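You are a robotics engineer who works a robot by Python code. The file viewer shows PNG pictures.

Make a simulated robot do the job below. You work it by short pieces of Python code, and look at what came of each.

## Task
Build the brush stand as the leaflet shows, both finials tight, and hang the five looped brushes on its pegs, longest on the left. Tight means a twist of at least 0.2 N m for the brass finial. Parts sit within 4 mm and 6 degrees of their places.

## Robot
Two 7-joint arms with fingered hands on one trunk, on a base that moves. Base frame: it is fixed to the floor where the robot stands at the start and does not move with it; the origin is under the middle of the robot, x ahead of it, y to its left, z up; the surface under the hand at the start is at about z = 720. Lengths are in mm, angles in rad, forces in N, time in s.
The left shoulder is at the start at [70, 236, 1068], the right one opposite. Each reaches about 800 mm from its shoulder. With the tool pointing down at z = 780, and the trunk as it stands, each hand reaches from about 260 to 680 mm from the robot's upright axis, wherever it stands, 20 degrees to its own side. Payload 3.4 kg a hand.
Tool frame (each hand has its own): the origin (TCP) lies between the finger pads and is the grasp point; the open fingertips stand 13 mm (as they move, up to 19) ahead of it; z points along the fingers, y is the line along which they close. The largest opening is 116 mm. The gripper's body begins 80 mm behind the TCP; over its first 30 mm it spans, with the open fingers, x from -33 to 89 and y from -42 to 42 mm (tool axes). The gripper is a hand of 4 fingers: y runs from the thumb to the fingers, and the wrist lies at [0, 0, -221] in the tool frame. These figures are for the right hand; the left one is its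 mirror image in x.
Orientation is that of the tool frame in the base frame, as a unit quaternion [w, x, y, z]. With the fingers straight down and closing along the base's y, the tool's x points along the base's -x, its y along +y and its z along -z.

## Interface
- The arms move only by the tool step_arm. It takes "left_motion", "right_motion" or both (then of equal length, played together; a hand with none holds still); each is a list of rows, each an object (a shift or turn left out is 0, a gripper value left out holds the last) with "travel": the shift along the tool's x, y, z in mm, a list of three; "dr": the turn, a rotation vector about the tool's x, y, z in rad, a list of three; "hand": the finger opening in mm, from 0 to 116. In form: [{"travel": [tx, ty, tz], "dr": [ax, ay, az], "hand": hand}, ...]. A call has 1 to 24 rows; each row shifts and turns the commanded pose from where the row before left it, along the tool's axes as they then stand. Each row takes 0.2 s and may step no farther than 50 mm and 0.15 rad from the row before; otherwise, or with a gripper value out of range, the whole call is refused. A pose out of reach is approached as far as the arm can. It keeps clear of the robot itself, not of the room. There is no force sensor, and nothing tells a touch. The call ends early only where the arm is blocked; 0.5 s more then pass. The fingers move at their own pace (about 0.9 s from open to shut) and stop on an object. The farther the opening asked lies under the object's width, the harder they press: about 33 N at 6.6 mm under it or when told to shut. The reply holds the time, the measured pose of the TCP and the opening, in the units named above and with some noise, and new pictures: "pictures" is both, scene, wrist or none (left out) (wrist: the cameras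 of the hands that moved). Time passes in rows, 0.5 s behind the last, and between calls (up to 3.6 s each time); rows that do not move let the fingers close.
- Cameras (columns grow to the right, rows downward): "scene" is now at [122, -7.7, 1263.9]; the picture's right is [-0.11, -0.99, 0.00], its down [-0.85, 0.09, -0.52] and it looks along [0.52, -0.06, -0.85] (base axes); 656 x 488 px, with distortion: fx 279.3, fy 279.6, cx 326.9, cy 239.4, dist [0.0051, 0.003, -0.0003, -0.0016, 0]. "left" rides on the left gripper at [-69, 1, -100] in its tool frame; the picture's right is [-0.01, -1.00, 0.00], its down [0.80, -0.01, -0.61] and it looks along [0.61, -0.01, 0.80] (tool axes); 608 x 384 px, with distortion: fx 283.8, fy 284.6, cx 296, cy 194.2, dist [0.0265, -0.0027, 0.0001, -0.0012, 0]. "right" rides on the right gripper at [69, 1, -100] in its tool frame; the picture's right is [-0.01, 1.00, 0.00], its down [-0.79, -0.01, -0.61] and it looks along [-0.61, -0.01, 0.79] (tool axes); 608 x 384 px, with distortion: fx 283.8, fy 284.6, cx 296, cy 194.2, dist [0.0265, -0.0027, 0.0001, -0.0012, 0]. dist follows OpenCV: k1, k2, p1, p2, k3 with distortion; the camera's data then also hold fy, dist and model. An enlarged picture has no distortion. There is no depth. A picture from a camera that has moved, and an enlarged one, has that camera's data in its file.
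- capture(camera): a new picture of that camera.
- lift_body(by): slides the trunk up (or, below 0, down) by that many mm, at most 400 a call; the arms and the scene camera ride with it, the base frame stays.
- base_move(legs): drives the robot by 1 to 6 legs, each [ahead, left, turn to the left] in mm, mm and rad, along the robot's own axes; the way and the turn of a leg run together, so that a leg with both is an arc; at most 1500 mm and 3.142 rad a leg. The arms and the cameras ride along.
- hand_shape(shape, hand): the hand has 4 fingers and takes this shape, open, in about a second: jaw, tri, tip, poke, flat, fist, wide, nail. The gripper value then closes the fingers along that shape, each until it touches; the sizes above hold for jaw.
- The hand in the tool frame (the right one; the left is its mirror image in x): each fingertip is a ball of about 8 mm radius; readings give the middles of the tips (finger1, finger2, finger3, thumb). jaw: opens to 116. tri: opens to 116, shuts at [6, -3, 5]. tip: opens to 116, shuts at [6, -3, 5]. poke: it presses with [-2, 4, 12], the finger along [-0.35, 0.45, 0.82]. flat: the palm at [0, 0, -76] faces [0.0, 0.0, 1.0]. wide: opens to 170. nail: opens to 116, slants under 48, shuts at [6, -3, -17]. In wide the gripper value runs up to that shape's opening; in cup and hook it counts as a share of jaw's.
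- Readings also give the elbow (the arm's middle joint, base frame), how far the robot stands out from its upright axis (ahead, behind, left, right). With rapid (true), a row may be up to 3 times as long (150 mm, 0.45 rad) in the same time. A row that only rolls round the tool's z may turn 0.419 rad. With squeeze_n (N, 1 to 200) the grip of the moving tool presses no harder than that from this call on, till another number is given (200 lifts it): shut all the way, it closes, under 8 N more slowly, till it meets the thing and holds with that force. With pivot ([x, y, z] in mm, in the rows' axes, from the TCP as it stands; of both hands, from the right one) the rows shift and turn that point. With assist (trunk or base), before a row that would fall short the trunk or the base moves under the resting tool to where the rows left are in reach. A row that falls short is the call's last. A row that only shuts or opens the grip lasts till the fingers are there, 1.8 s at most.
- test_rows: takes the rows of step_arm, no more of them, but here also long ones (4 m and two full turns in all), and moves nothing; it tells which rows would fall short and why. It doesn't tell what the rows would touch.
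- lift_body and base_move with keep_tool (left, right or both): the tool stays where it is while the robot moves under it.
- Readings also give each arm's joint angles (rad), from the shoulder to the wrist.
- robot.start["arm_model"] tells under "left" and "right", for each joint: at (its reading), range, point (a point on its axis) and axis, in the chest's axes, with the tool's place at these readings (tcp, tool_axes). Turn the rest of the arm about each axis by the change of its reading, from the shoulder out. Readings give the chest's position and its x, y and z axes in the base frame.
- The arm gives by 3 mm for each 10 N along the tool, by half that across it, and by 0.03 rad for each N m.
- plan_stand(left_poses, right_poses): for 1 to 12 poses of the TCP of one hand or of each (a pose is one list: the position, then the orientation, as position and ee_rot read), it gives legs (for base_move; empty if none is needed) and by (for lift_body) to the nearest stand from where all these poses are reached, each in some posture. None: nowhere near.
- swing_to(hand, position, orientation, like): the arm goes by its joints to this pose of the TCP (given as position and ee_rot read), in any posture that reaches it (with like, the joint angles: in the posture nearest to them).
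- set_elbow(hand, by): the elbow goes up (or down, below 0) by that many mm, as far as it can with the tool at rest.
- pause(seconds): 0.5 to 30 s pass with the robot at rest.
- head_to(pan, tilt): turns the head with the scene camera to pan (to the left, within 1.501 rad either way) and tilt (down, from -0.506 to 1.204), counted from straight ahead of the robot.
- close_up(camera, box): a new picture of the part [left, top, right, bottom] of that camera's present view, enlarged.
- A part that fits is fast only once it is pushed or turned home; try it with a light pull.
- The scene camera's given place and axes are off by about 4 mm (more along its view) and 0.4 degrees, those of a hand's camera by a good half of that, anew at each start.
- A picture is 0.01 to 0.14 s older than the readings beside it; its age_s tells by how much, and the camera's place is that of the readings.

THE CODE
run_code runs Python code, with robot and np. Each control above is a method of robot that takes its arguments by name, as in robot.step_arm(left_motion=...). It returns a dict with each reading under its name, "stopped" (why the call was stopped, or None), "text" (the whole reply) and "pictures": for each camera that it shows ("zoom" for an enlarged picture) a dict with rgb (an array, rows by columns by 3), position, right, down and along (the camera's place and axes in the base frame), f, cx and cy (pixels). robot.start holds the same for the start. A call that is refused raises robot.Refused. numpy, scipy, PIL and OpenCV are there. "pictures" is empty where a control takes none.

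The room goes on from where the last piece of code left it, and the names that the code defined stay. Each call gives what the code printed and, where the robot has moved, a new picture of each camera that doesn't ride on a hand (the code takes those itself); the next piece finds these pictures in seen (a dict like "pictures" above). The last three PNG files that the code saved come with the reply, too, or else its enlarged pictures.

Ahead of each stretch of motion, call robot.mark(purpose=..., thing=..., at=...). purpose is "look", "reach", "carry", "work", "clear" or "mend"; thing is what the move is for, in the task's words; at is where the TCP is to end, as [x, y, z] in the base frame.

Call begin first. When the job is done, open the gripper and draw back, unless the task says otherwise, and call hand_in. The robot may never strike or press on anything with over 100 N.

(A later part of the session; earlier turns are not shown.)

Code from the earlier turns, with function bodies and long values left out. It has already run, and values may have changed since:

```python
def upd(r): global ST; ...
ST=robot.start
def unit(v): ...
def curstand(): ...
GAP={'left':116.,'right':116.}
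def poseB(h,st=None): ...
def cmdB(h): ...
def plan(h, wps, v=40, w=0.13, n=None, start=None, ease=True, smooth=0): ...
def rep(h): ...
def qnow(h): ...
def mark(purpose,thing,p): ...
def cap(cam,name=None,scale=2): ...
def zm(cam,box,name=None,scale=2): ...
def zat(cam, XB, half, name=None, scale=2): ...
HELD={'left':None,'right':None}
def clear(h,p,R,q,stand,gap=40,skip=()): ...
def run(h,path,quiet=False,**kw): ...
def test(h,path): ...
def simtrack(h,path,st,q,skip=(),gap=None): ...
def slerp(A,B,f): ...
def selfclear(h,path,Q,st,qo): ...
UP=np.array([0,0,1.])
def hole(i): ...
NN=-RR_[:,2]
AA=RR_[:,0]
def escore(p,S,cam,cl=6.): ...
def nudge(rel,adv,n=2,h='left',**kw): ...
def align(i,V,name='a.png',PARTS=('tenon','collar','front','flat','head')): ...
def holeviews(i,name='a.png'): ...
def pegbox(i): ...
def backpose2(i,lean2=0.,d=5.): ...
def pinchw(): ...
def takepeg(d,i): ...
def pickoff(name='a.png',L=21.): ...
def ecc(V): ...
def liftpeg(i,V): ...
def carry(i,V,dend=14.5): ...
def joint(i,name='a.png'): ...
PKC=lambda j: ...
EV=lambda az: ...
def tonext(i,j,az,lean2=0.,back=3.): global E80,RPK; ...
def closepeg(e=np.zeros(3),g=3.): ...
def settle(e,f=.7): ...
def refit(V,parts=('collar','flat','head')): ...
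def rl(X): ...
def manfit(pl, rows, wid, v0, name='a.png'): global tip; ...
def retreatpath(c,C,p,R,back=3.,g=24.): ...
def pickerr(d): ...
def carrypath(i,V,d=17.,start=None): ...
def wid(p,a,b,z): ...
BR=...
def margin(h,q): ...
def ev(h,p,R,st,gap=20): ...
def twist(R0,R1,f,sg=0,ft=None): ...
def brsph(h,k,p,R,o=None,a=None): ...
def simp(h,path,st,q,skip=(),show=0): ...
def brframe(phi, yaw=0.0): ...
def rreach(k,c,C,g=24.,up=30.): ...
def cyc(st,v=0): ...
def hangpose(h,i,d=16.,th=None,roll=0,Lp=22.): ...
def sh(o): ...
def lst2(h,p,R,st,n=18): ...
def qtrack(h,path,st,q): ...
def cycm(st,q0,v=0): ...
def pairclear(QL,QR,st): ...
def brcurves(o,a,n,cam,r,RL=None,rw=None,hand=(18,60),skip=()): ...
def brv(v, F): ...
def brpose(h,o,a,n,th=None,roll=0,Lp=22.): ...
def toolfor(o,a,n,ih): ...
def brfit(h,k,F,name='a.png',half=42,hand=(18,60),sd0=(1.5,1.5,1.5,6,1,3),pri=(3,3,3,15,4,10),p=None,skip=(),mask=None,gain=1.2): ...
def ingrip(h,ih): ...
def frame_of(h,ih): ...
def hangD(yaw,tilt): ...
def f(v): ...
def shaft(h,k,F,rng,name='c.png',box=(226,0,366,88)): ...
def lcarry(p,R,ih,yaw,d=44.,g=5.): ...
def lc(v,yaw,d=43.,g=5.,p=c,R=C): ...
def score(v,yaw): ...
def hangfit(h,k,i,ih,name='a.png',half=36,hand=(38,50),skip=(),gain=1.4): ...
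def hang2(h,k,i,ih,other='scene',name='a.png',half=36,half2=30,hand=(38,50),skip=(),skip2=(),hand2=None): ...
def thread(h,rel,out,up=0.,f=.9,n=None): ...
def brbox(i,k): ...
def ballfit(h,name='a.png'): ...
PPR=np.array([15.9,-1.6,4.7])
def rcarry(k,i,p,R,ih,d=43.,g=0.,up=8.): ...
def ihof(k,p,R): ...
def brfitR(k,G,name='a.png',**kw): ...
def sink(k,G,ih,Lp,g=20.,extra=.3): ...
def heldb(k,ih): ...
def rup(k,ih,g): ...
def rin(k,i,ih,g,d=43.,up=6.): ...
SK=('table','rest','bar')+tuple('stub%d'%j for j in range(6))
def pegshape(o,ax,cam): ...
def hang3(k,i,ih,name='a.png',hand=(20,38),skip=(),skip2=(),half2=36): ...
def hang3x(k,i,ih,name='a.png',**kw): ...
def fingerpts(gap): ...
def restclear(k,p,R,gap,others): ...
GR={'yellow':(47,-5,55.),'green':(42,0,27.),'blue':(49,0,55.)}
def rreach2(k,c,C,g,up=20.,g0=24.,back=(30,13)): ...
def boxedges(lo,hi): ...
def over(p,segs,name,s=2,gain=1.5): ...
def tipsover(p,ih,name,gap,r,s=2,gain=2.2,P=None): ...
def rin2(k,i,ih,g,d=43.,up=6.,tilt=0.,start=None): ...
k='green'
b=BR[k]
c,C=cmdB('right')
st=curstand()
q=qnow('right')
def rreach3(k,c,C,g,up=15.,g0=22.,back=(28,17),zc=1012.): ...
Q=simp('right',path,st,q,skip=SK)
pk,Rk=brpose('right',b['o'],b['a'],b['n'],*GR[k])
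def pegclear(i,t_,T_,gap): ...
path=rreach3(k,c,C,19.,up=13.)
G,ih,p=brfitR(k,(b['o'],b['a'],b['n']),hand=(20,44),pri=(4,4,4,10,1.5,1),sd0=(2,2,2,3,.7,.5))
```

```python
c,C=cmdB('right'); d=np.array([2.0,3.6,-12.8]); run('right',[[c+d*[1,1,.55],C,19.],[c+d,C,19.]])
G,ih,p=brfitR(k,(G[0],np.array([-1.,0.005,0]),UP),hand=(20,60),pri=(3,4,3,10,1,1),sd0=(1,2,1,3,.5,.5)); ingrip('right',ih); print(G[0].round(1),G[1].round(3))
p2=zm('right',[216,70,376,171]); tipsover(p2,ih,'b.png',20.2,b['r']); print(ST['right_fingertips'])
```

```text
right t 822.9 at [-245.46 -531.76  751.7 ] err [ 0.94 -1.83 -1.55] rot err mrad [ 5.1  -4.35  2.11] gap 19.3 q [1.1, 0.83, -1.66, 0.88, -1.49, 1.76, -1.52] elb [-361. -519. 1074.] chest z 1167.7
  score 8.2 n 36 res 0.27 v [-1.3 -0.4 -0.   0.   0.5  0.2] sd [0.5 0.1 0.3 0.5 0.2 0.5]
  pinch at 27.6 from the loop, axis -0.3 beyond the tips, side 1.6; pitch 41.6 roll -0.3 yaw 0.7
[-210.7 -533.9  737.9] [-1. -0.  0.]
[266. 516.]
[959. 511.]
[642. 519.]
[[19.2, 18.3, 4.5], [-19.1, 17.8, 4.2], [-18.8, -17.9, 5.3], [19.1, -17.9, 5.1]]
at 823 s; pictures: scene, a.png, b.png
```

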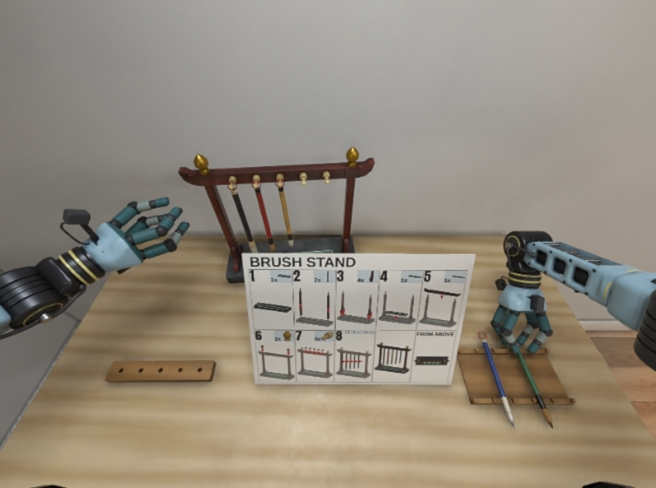

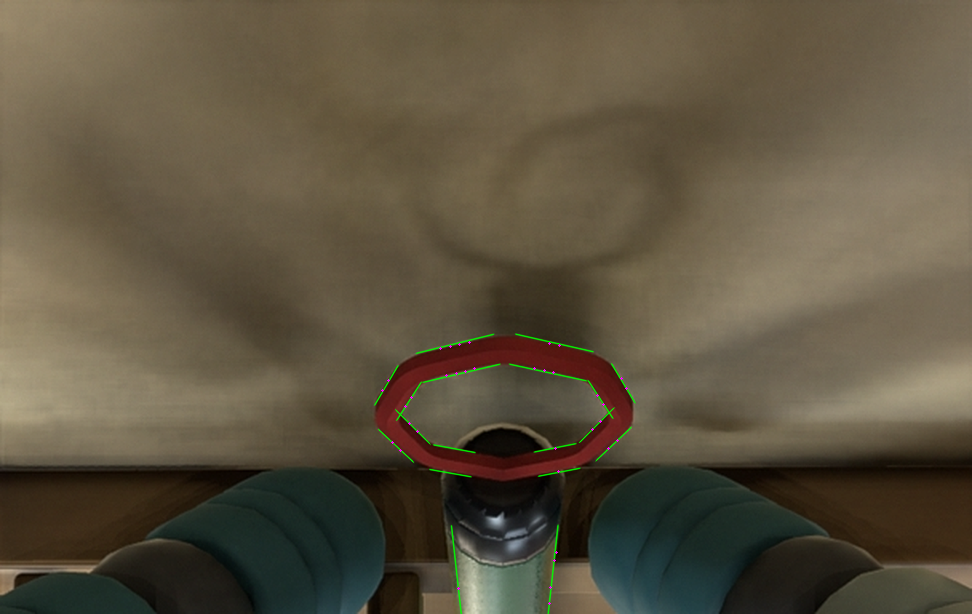

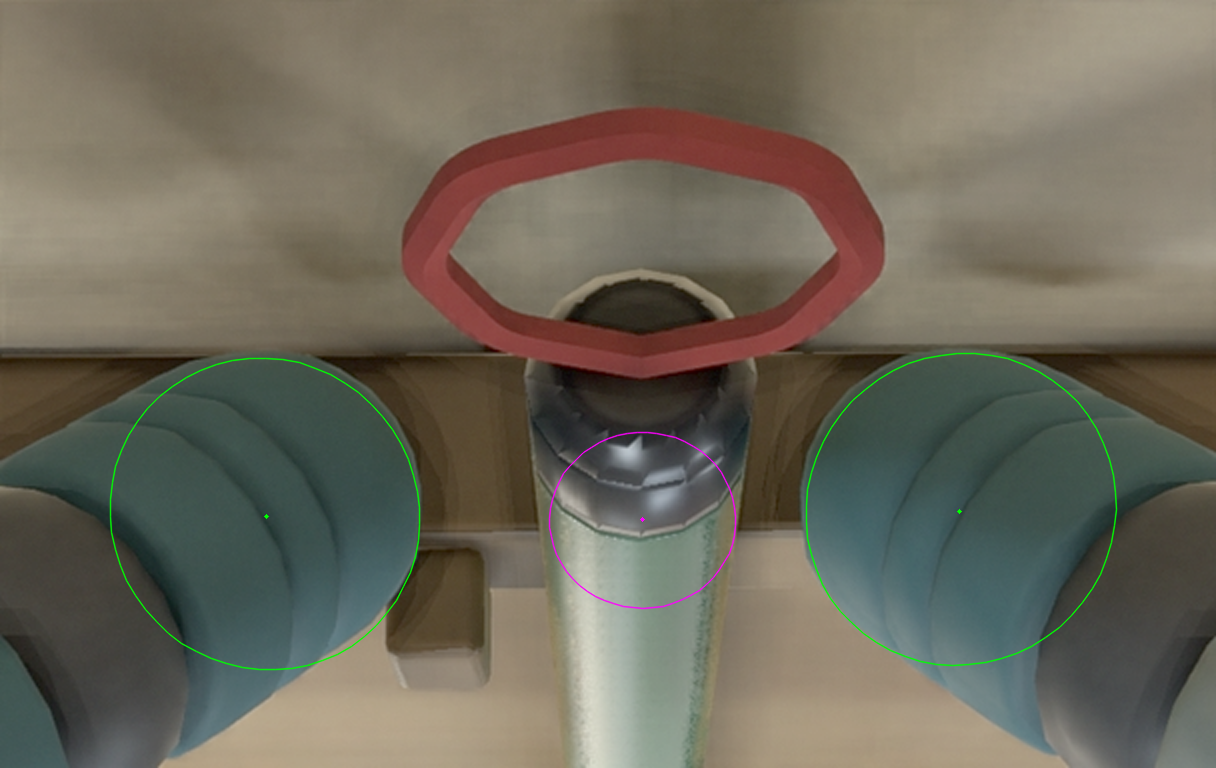

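```python
c,C=cmdB('right'); c=c+np.array([-.8,-1.6,.4]); run('right',[[c,C,19.]]*2)
G,ih,p=brfitR(k,G,hand=(20,60),pri=(3,4,3,10,1,1),sd0=(1,2,1,3,.5,.5)); L_,e_=ingrip('right',ih)
p2=zm('right',[216,70,376,171]); tipsover(p2,ih,'b.png',20.2,b['r'])
def axoff(ih):
    d=PPR-ih[0]; a,n,s=ih[1].T; e=d-a*(d@a); u=unit(np.cross([0,1.,0],a)); return float(e@(u*np.sign(u@n))),float(-e[1])
ea,es=axoff(ih); g=round(2*b['r']-6.5,1)
if -.25<ea<.9 and -.8<es<2.0:
    run('right',[[c,C,g]]*4,squeeze_n=20); print(ST['right_fingertips'])
    G,ih,p=brfitR(k,G,hand=(20,44),pri=(3,4,3,10,4,5),sd0=(1,2.5,1.5,3,2,2)); L_,e_=ingrip('right',ih)
    p2=zm('right',[216,70,376,171]); tipsover(p2,ih,'c.png',5.2,b['r'])
```

```text
right t 823.5 at [-246.42 -532.25  751.7 ] err [ 0.77 -0.71 -1.95] rot err mrad [ 3.24 -4.23  2.83] gap 19.3 q [1.1, 0.83, -1.67, 0.88, -1.49, 1.76, -1.53] elb [-362. -516. 1072.] chest z 1167.7
  score 8.0 n 38 res 0.28 v [ 0.7  1.2 -0.9 -0.1  0.3 -0. ] sd [0.5 0.1 0.3 0.5 0.2 0.5]
  pinch at 28.2 from the loop, axis -1.1 beyond the tips, side 0.4; pitch 41.4 roll -0.3 yaw 0.9
[266. 516.]
[959. 511.]
[620. 533.]
at 823 s; pictures: scene, a.png, b.png
```

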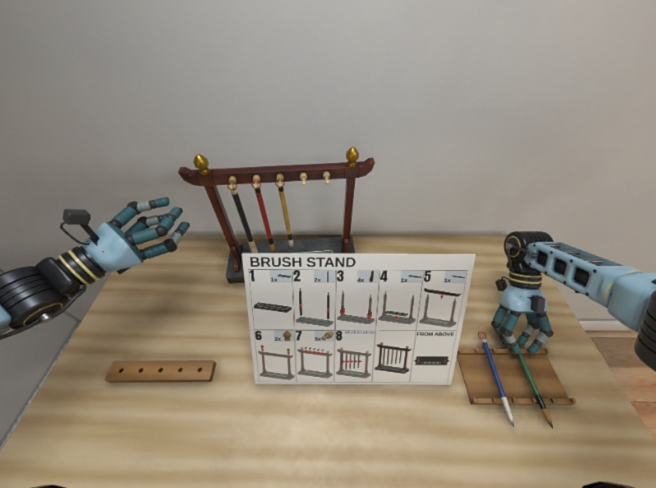

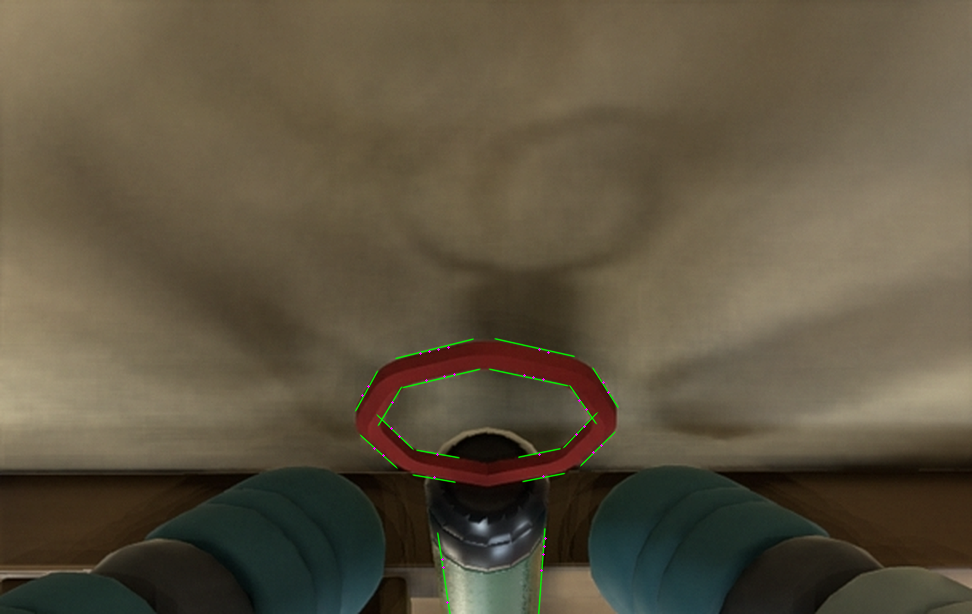

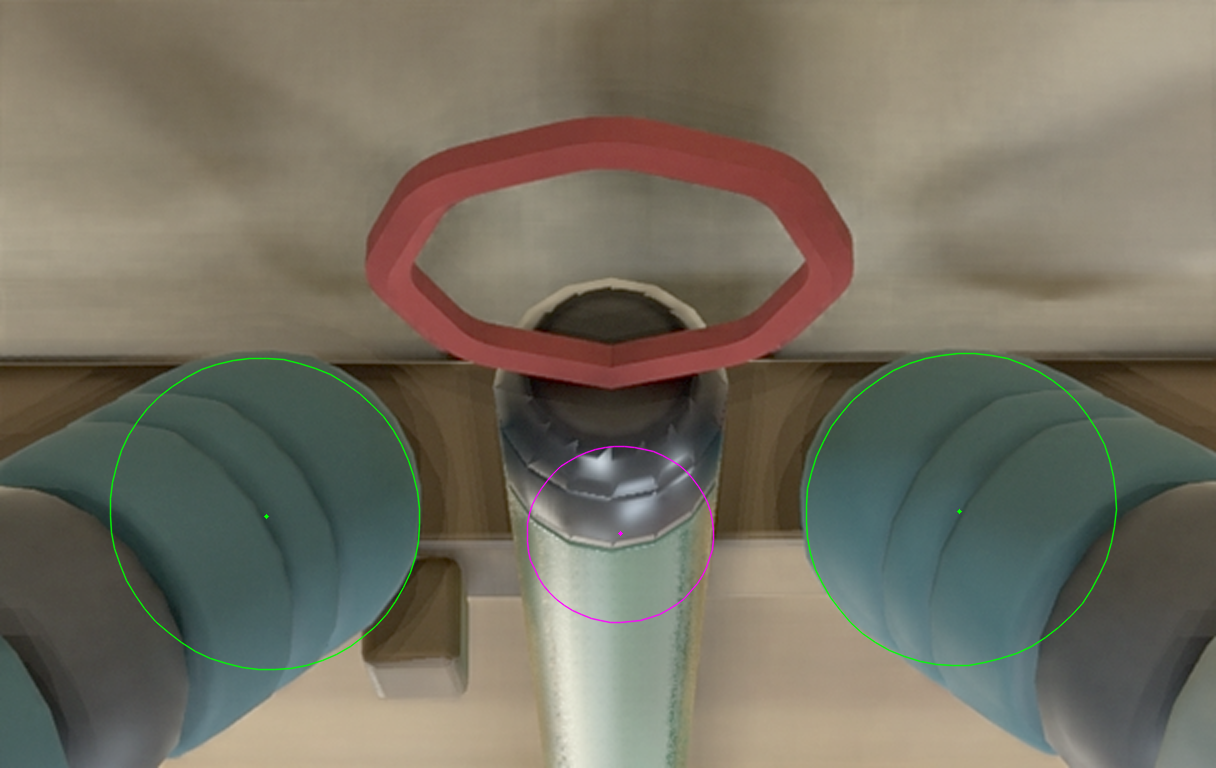

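```python
def tryclose(k,G,c,C,go=19.,lo=-.25,hi=.95):
    b=BR[k]; G,ih,p=brfitR(k,G,hand=(20,60),pri=(3,4,3,10,1,1),sd0=(1,2,1,3,.5,.5)); ingrip('right',ih)
    p2=zm('right',[216,70,376,171]); tipsover(p2,ih,'b.png',go+1.2,b['r']); ea,es=axoff(ih); g=round(2*b['r']-6.5,1)
    if lo<ea<hi and -1.<es<2.0:
        e=poseB('right')[0]-c; c=c+UP*np.clip(e[2]*.4,-.7,.7)
        run('right',[[c,C,g]]*4,squeeze_n=20); print(ST['right_fingertips'])
        G,ih,p=brfitR(k,G,hand=(20,44),pri=(3,4,3,10,4,5),sd0=(1,2.5,1.5,3,2,2)); ingrip('right',ih)
        p2=zm('right',[216,70,376,171]); tipsover(p2,ih,'c.png',2*b['r']-4.6,b['r']); print('CLOSED')
    return G,ih
c,C=cmdB('right'); c=c+UP*.5; run('right',[[c,C,19.]],quiet=True); upd(robot.pause(seconds=.8)); rep('right'); G,ih=tryclose(k,G,c,C)
```

```text
right t 824.5 at [-245.72 -532.24  753.  ] err [ 1.48 -0.7  -1.15] rot err mrad [ 3.24 -4.23  2.83] gap 19.3 q [1.1, 0.83, -1.66, 0.88, -1.49, 1.76, -1.53] elb [-362. -519. 1073.] chest z 1167.7
  score 8.2 n 38 res 0.29 v [-0.3 -0.3  0.2  0.1  0.1  0. ] sd [0.5 0.1 0.3 0.5 0.2 0.5]
  pinch at 28.4 from the loop, axis -0.2 beyond the tips, side 0.4; pitch 41.5 roll -0.2 yaw 1.0
[266. 516.]
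[959. 511.]
[620. 518.]
right t 826.1 at [-247.54 -533.12  753.  ] err [-0.34 -1.58 -0.69] rot err mrad [ 3.24 -4.23  2.83] gap 7.9 q [1.1, 0.83, -1.66, 0.88, -1.49, 1.76, -1.52] elb [-362. -519. 1073.] chest z 1167.7
[[18.8, 11.1, 4.5], [-19.3, 6.1, 1.5], [-18.7, -5.5, 0.6], [19.1, -9.4, 2.3]]
  score 8.0 n 32 res 0.33 v [ 2.2 -0.7  1.7 -1.9 -0.1 -0.6] sd [0.6 0.1 0.3 0.5 0.3 0.6]
  pinch at 29.1 from the loop, axis -1.5 beyond the tips, side 1.7; pitch 42.0 roll 1.8 yaw 0.9
[410. 515.]
[814. 512.]
[644. 541.]
CLOSED
at 826 s; pictures: scene, b.png, a.png, c.png
```

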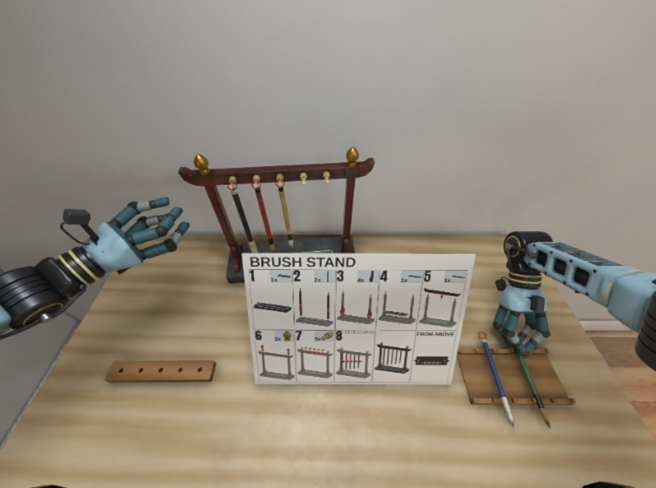

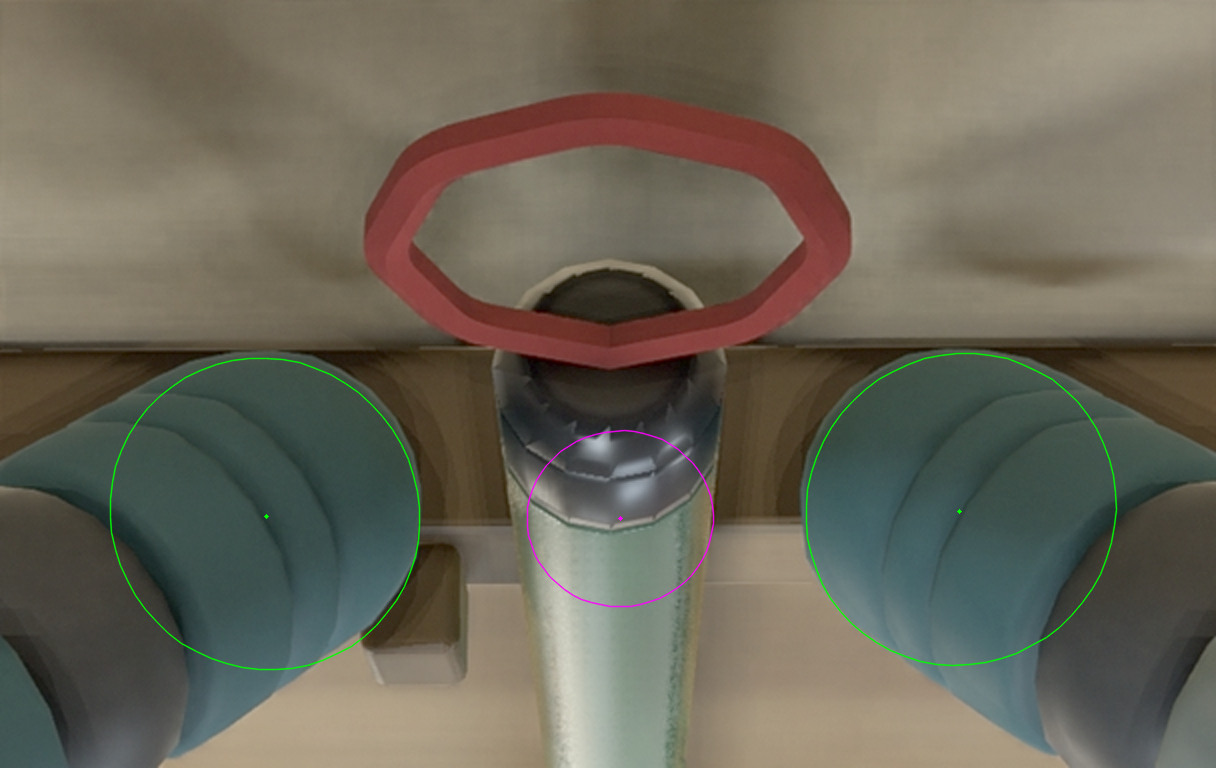

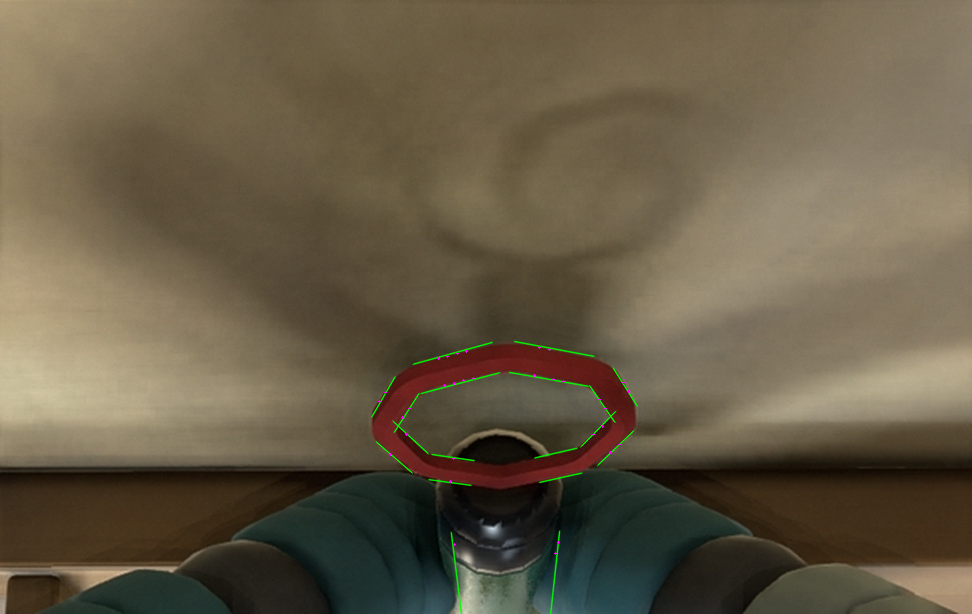

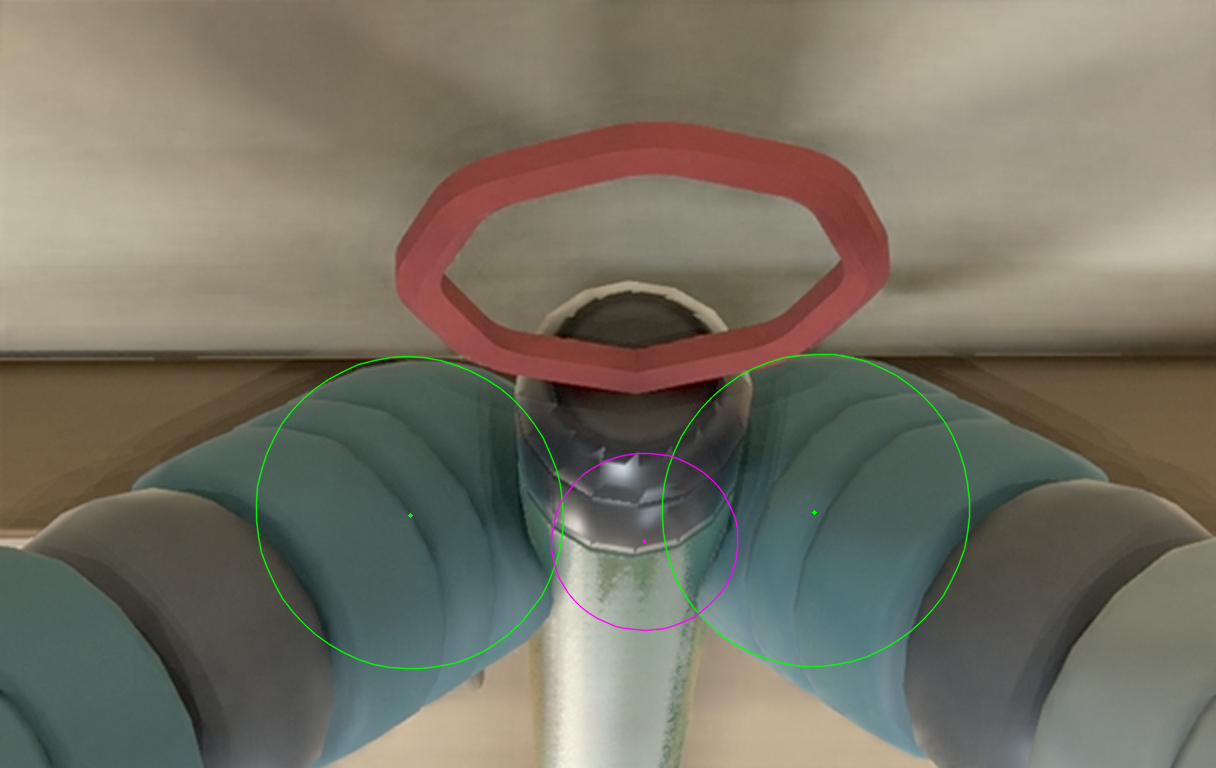

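```python
c,C=cmdB('right'); g=GAP['right']; mark('carry','green brush',toolfor(hole(3)-NN*17,-UP,-NN,ih)[0]); run('right',[[c+UP*z,C,g] for z in (4,12,22)])
G,ih2,p=brfitR(k,frame_of('right',ih),hand=(20,44),pri=(4,4,4,10,4,12),sd0=(1,1,2.5,3,1,5)); ingrip('right',ih2); print(ST['right_fingertips'])
p2=zm('right',[216,90,376,191]); tipsover(p2,ih2,'b.png',4.6,b['r']); zat('scene',b['o']+b['a']*110,170,'c.png')
HELD['right']=heldb(k,ih2); P=rup(k,ih2,g); st=curstand(); Q=simp('right',P,st,qnow('right'),skip=SK); print(selfclear('right',P,Q,st,qnow('left')))
```

```text
right t 827.3 at [-246.59 -532.73  775.2 ] err [ 0.61 -1.19 -0.49] rot err mrad [ 3.12 -6.09  2.87] gap 7.9 q [1.14, 0.89, -1.66, 0.98, -1.49, 1.8, -1.48] elb [-371. -532. 1086.] chest z 1167.7
  score 8.0 n 30 res 0.34 v [-1.6 -2.5 -0.4  0.1 -0.2 -1. ] sd [0.6 0.1 0.3 0.4 0.3 0.5]
  pinch at 29.3 from the loop, axis -1.6 beyond the tips, side 1.6; pitch 43.1 roll 1.6 yaw 0.7
[[18.8, 11.1, 4.5], [-19.3, 6.1, 1.5], [-18.7, -5.5, 0.6], [19.1, -9.4, 2.3]]
[415. 364.]
[809. 361.]
[643. 392.]
right 16 ok True margin 0.16 maxstep 0.16 {} end [ 1.42  1.52 -1.42  2.21 -2.12  1.03 -0.7 ]
{'trunk': 305, 'own': 154, 'other': 578, 'hand-other': 528}
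at 827 s; pictures: scene, a.png, b.png, c.png
```

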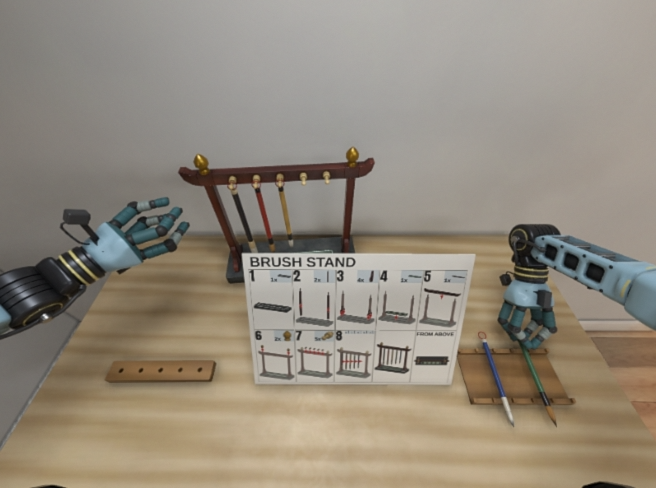

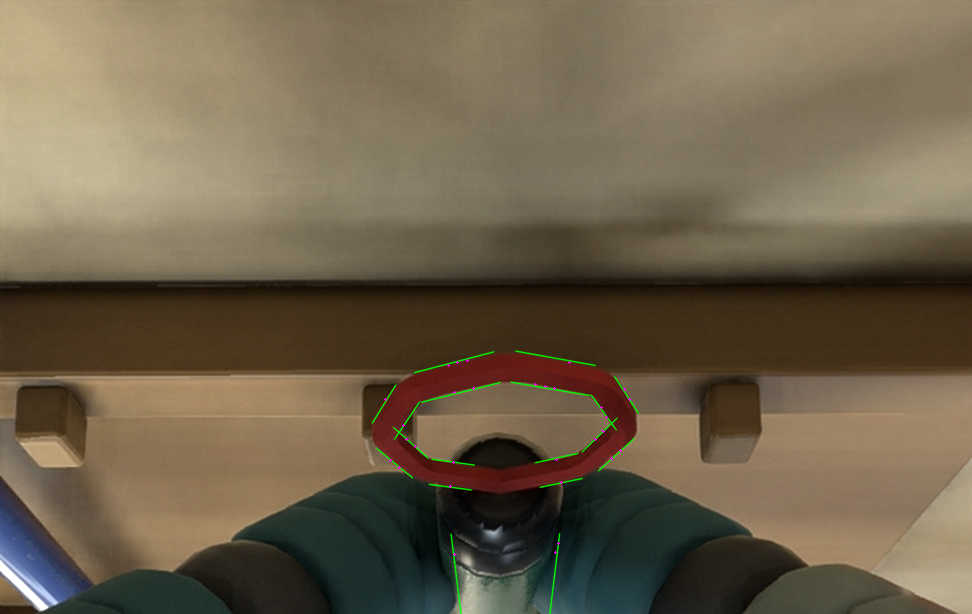

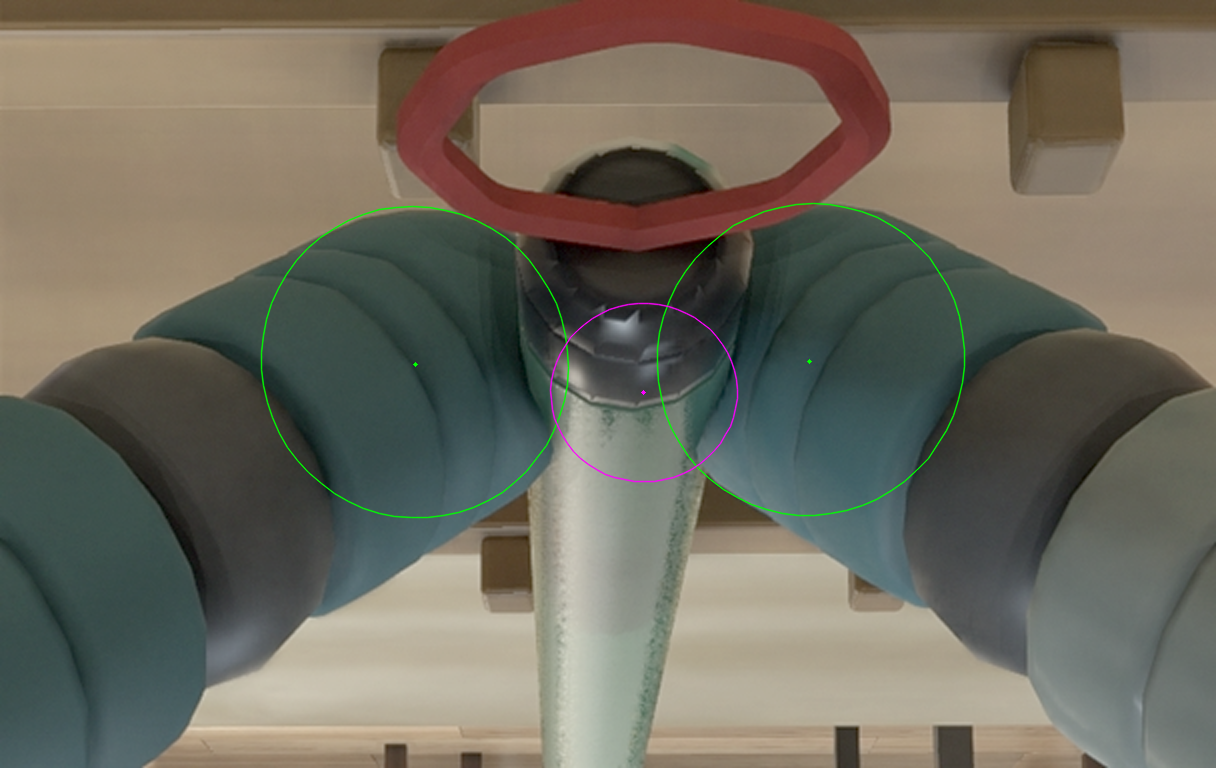

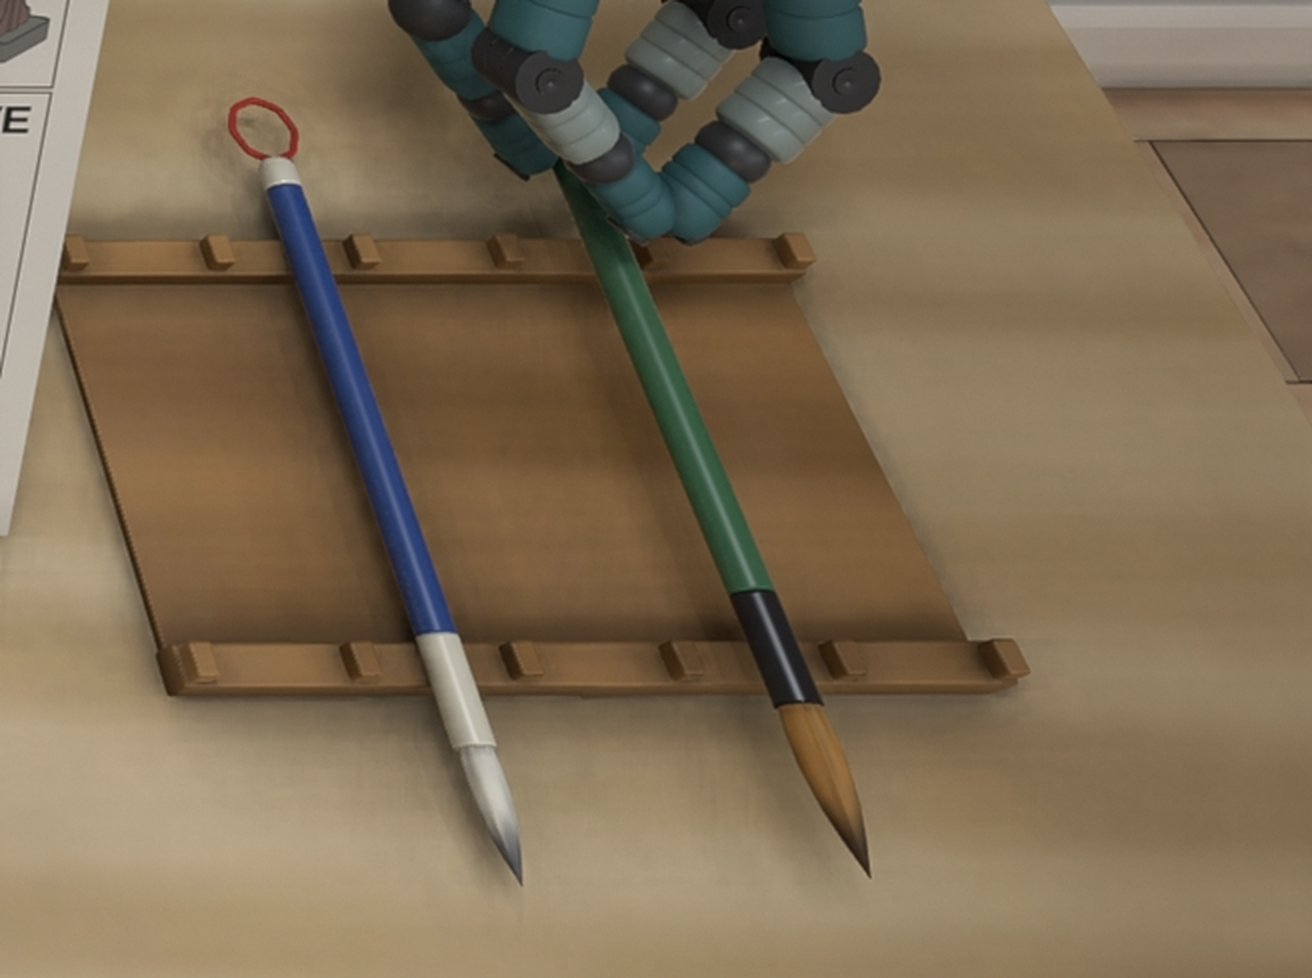

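```python
assert test('right',P); run('right',P)
G,ih,p=brfitR(k,frame_of('right',ih2),hand=(20,26),pri=(4,4,4,10,2,6),sd0=(1,1,2.5,3,1,3)); L_,e_=ingrip('right',ih); print(ST['right_fingertips'])
assert np.linalg.norm(e_)<3.2 and abs(L_-29.3)<2
HELD['right']=heldb(k,ih); P=rin2(k,3,ih,g,d=43.); ok,mj,w,Q=simtrack('right',P,curstand(),qnow('right'),gap=10); sc=selfclear('right',P,Q,curstand(),qnow('left')); print(len(P),ok,mj,w,sc)
assert ok and w.get('leaf',(99,))[0]>11 and sc['hand-other']>15 and all(v[0]>8 for k_,v in w.items() if k_!='peg3') and test('right',P)
run('right',P)
rel,ih=hang3x(k,3,ih,hand=(20,26)); print(ST['right_fingertips']); cap('right','b.png'); cap('left','c.png');
```

```text
every row is in reach
right t 830.9 at [ -99.31 -441.77 1003.7 ] err [ 0.98 -2.25 -1.51] rot err mrad [-1.66  0.64  2.14] gap 7.8 q [1.35, 1.53, -1.35, 2.22, -2.12, 1.03, -0.7] elb [-507. -605. 1166.] chest z 1167.7
  score 9.1 n 37 res 0.36 v [ 0.8 -1.4  0.1  0.8 -0.8  0.6] sd [0.3 0.1 0.6 0.5 0.2 0.5]
  pinch at 29.3 from the loop, axis -1.4 beyond the tips, side 0.6; pitch 42.4 roll 0.9 yaw -0.1
[[18.9, 11.2, 4.0], [-19.3, 6.1, 1.5], [-18.7, -5.5, 0.6], [18.9, -8.5, 4.1]]
12 True 0.29 {'leaf': (28, 'hand', 11), 'rail2': (27, 'hand', 11), 'peg4': (15, 'hand', 10), 'peg3': (1, 'held', 11), 'peg2': (24, 'hand', 11), 'br2': (23, 'hand', 11)} {'trunk': 380, 'own': 157, 'other': 209, 'hand-other': 167}
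every row is in reach
right t 834.1 at [-53.03 -55.53 994.  ] err [0.68 1.36 3.3 ] rot err mrad [ 4.53 -0.9   1.36] gap 7.7 q [1.43, 0.23, -1.51, 1.72, -2.52, 1.47, -0.15] elb [-273. -371. 1131.] chest z 1167.7
  score 8.7 n 41 res 0.3 v [ 1.1 -0.5 -1.1  1.3  1.1 -0.4] sd [0.3 0.1 0.6 0.5 0.3 0.6]
  score 8.7 n 38 res 0.34 v [ 1.1 -0.9 -1.4  0.1  0.2  0. ] sd [0.3 0.1 0.6 0.5 0.3 0.6]
  peg [-1.2  0.2 -1.3] [0.6 1.4 1.7] side-view shift [ 1.1 -1. ] res 0.37 | loop right/up/out [-0.23  3.52 40.11] loop yaw -0.8 tilt (tip out, tip right) [-0.3  0.9]
  pinch at 28.9 from the loop, axis -1.1 beyond the tips, side 0.9; pitch 42.4 roll -0.4 yaw 1.3
[[18.9, 11.2, 4.0], [-19.3, 6.1, 1.5], [-18.7, -5.5, 0.6], [18.5, -10.0, 4.3]]
at 834 s; pictures: scene, a.png, b.png, c.png
```

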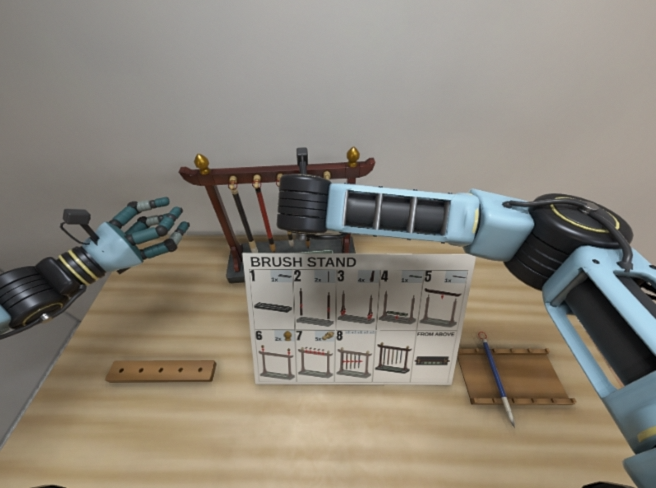

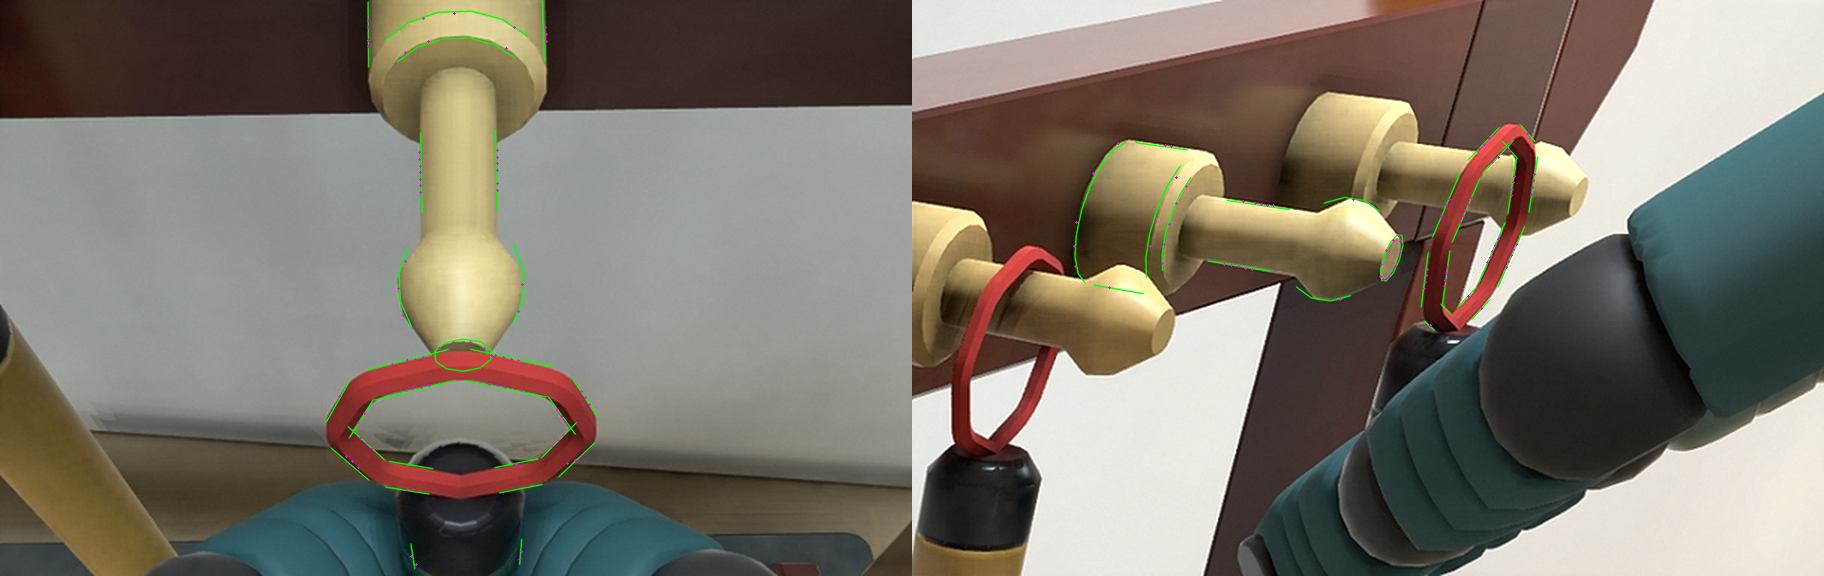

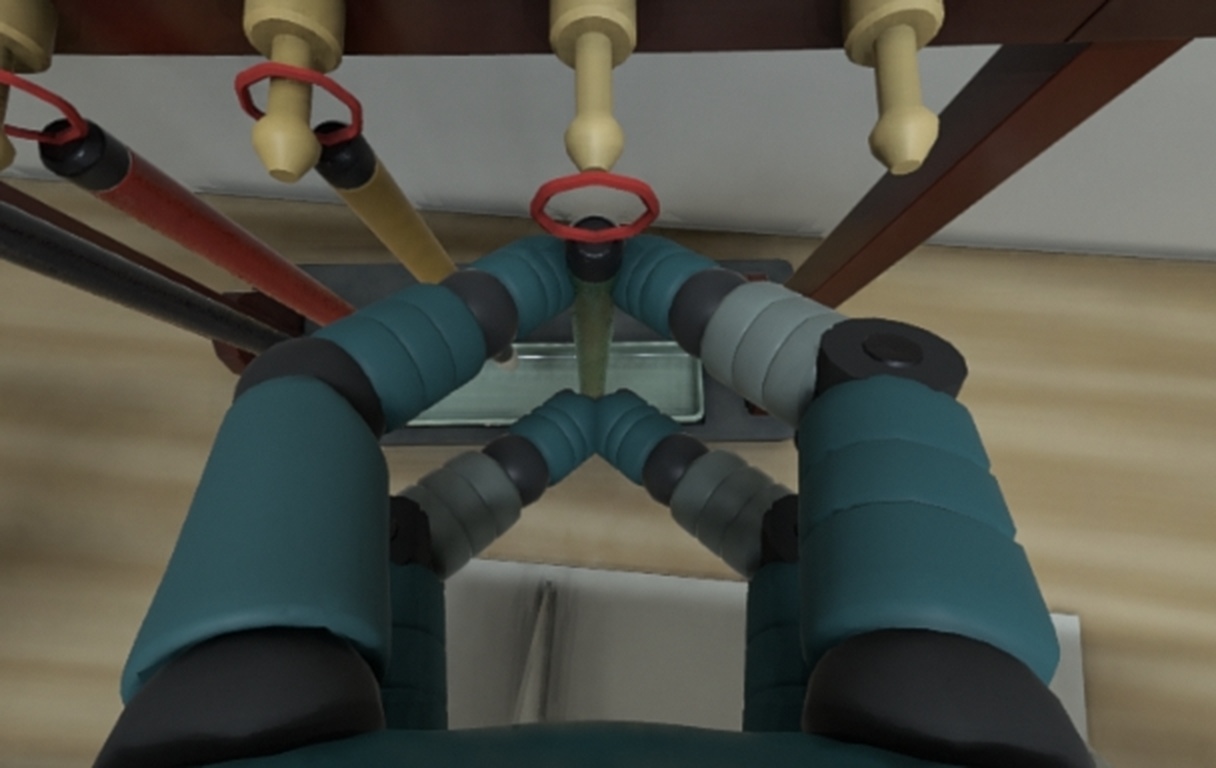

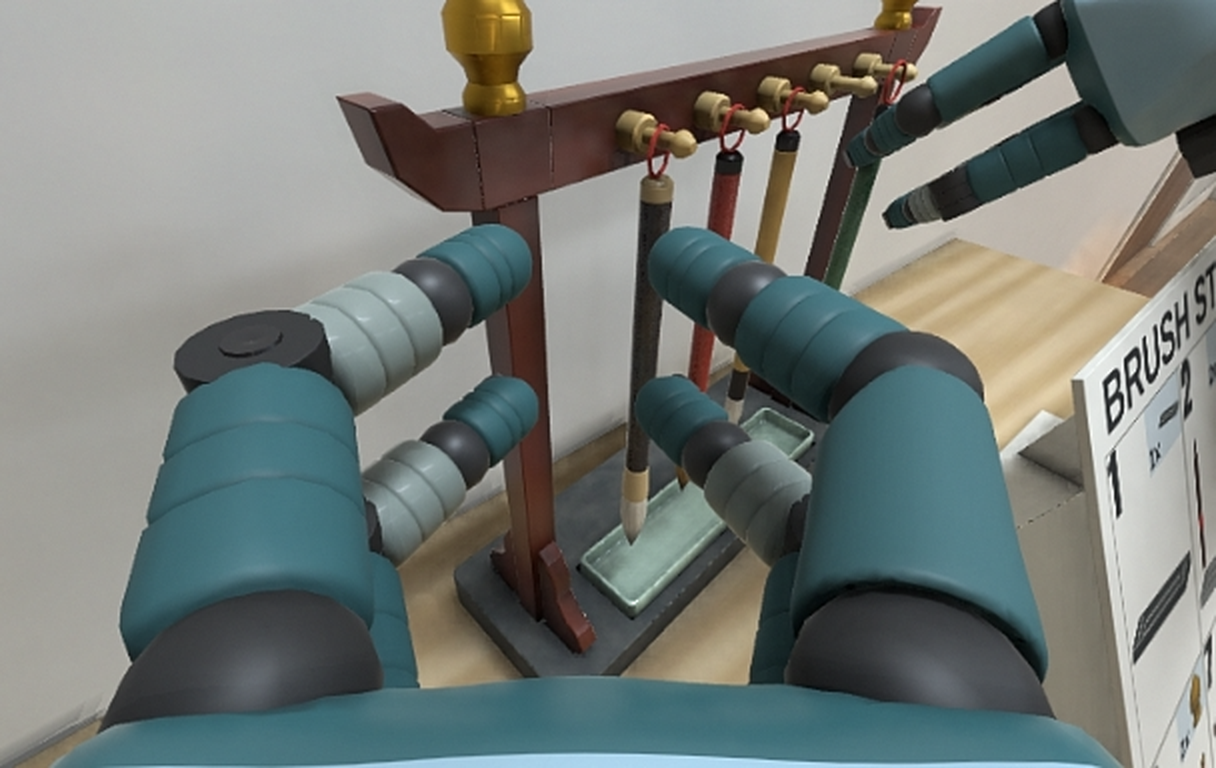

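```python
c,C=cmdB('right'); d=-UP*2.0
run('right',[[c+d+NN*4,C,g],[c+d+NN*8,C,g]]); rel,ih=hang3x(k,3,ih,hand=(20,26)); print(ST['right_fingertips'])
```

```text
right t 835.6 at [-45.58 -57.17 990.6 ] err [ 0.17 -1.05  1.9 ] rot err mrad [ 4.44 -5.36  1.39] gap 7.7 q [1.43, 0.23, -1.51, 1.7, -2.53, 1.45, -0.16] elb [-274. -371. 1133.] chest z 1167.7
  score 9.0 n 45 res 0.3 v [-0.2 -1.4 -0.5 -0.3  0.  -0.1] sd [0.3 0.1 0.6 0.4 0.3 0.5]
  score 8.9 n 44 res 0.27 v [-0.2 -1.4 -0.5  0.1 -0.3 -0.1] sd [0.3 0.1 0.6 0.4 0.3 0.5]
  peg [-1.8 -0.4 -1.2] [0.8 0.9 1.7] side-view shift [-0.2  0.1] res 0.39 | loop right/up/out [ 1.87  0.58 33.44] loop yaw -0.9 tilt (tip out, tip right) [-0.4  0.9]
  pinch at 29.2 from the loop, axis -1.3 beyond the tips, side 0.8; pitch 42.4 roll -0.1 yaw 1.0
[[18.9, 11.2, 4.0], [-19.3, 6.1, 1.5], [-18.7, -5.5, 0.6], [18.5, -10.0, 4.3]]
at 836 s; pictures: scene, a.png
```

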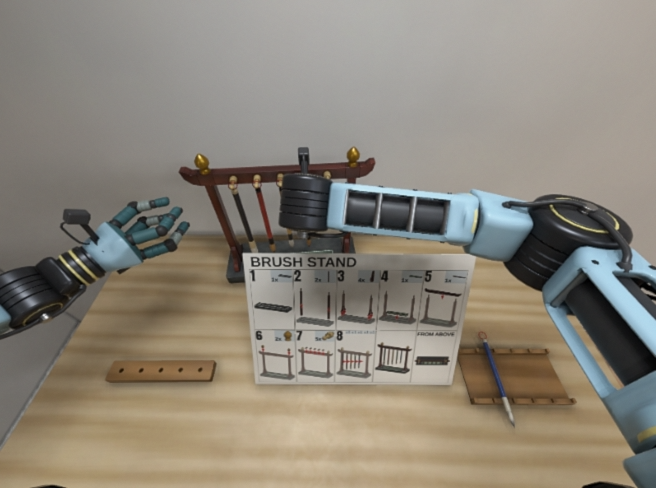

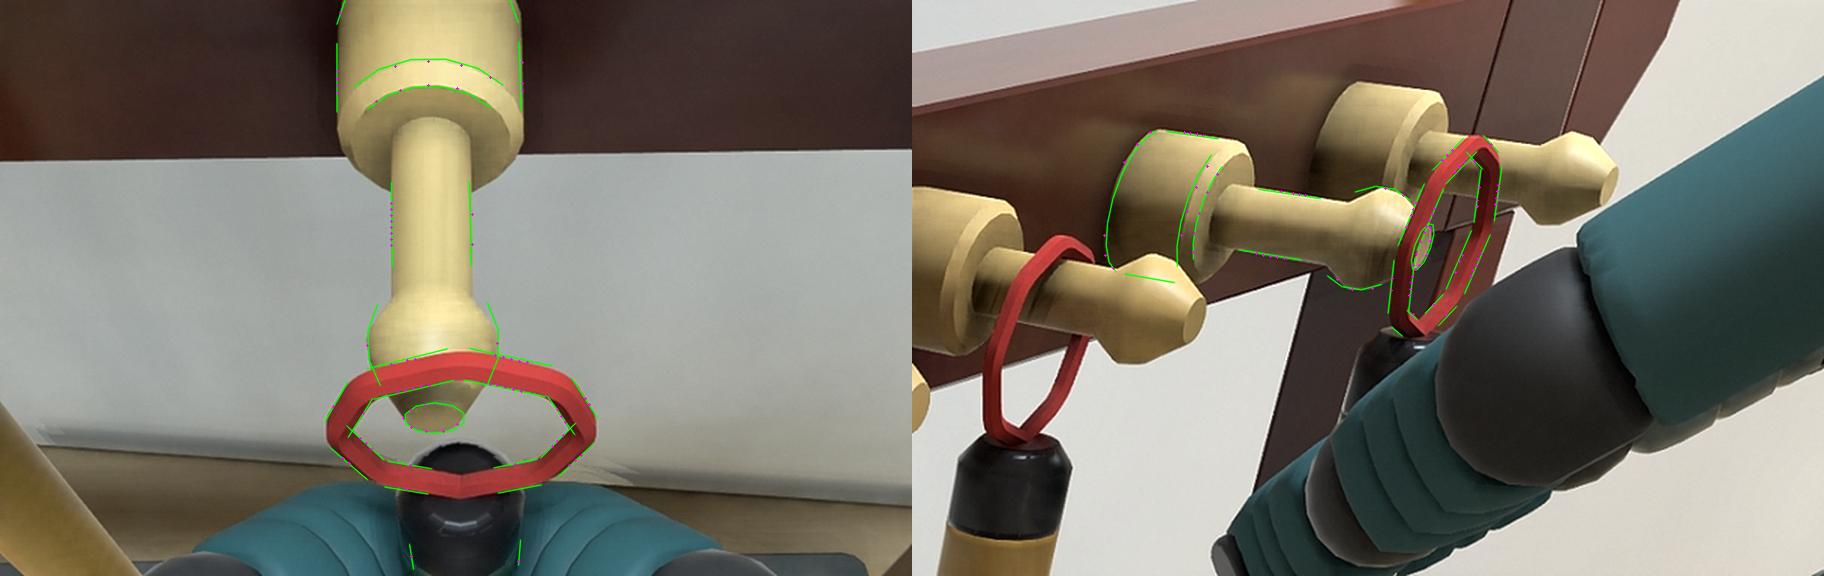

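```python
c,C=cmdB('right'); d=-AA*1.5+UP*.4
run('right',[[c+d+NN*s_,C,g] for s_ in (2.,6.5,12.,16.4)]); rel,ih=hang3x(k,3,ih,hand=(20,26)); print(ST['right_fingertips'])
```

```text
right t 836.8 at [-30.48 -54.12 988.3 ] err [-0.92 -1.07 -0.8 ] rot err mrad [ 4.48 -3.54  1.47] gap 7.7 q [1.43, 0.21, -1.51, 1.62, -2.52, 1.41, -0.19] elb [-273. -363. 1132.] chest z 1167.7
  score 8.8 n 45 res 0.19 v [ 0.5 -3.4  0.   0.  -0.9  0.1] sd [0.3 0.1 0.6 0.4 0.2 0.6]
  score 8.8 n 45 res 0.18 v [ 0.5 -3.4 -0.   0.1 -0.1 -0.1] sd [0.3 0.1 0.6 0.4 0.3 0.6]
  peg [-2.1 -1.9 -0.8] [0.7 0.9 1.7] side-view shift [ 1.3 -1.6] res 0.33 | loop right/up/out [ 0.93 -0.62 17.64] loop yaw -0.7 tilt (tip out, tip right) [-0.7 -0.1]
  pinch at 29.3 from the loop, axis -1.4 beyond the tips, side 0.2; pitch 42.2 roll -0.1 yaw -0.1
[[18.9, 11.2, 4.0], [-19.3, 6.1, 1.5], [-18.7, -5.5, 0.6], [18.5, -10.0, 4.3]]
at 837 s; pictures: scene, a.png
```

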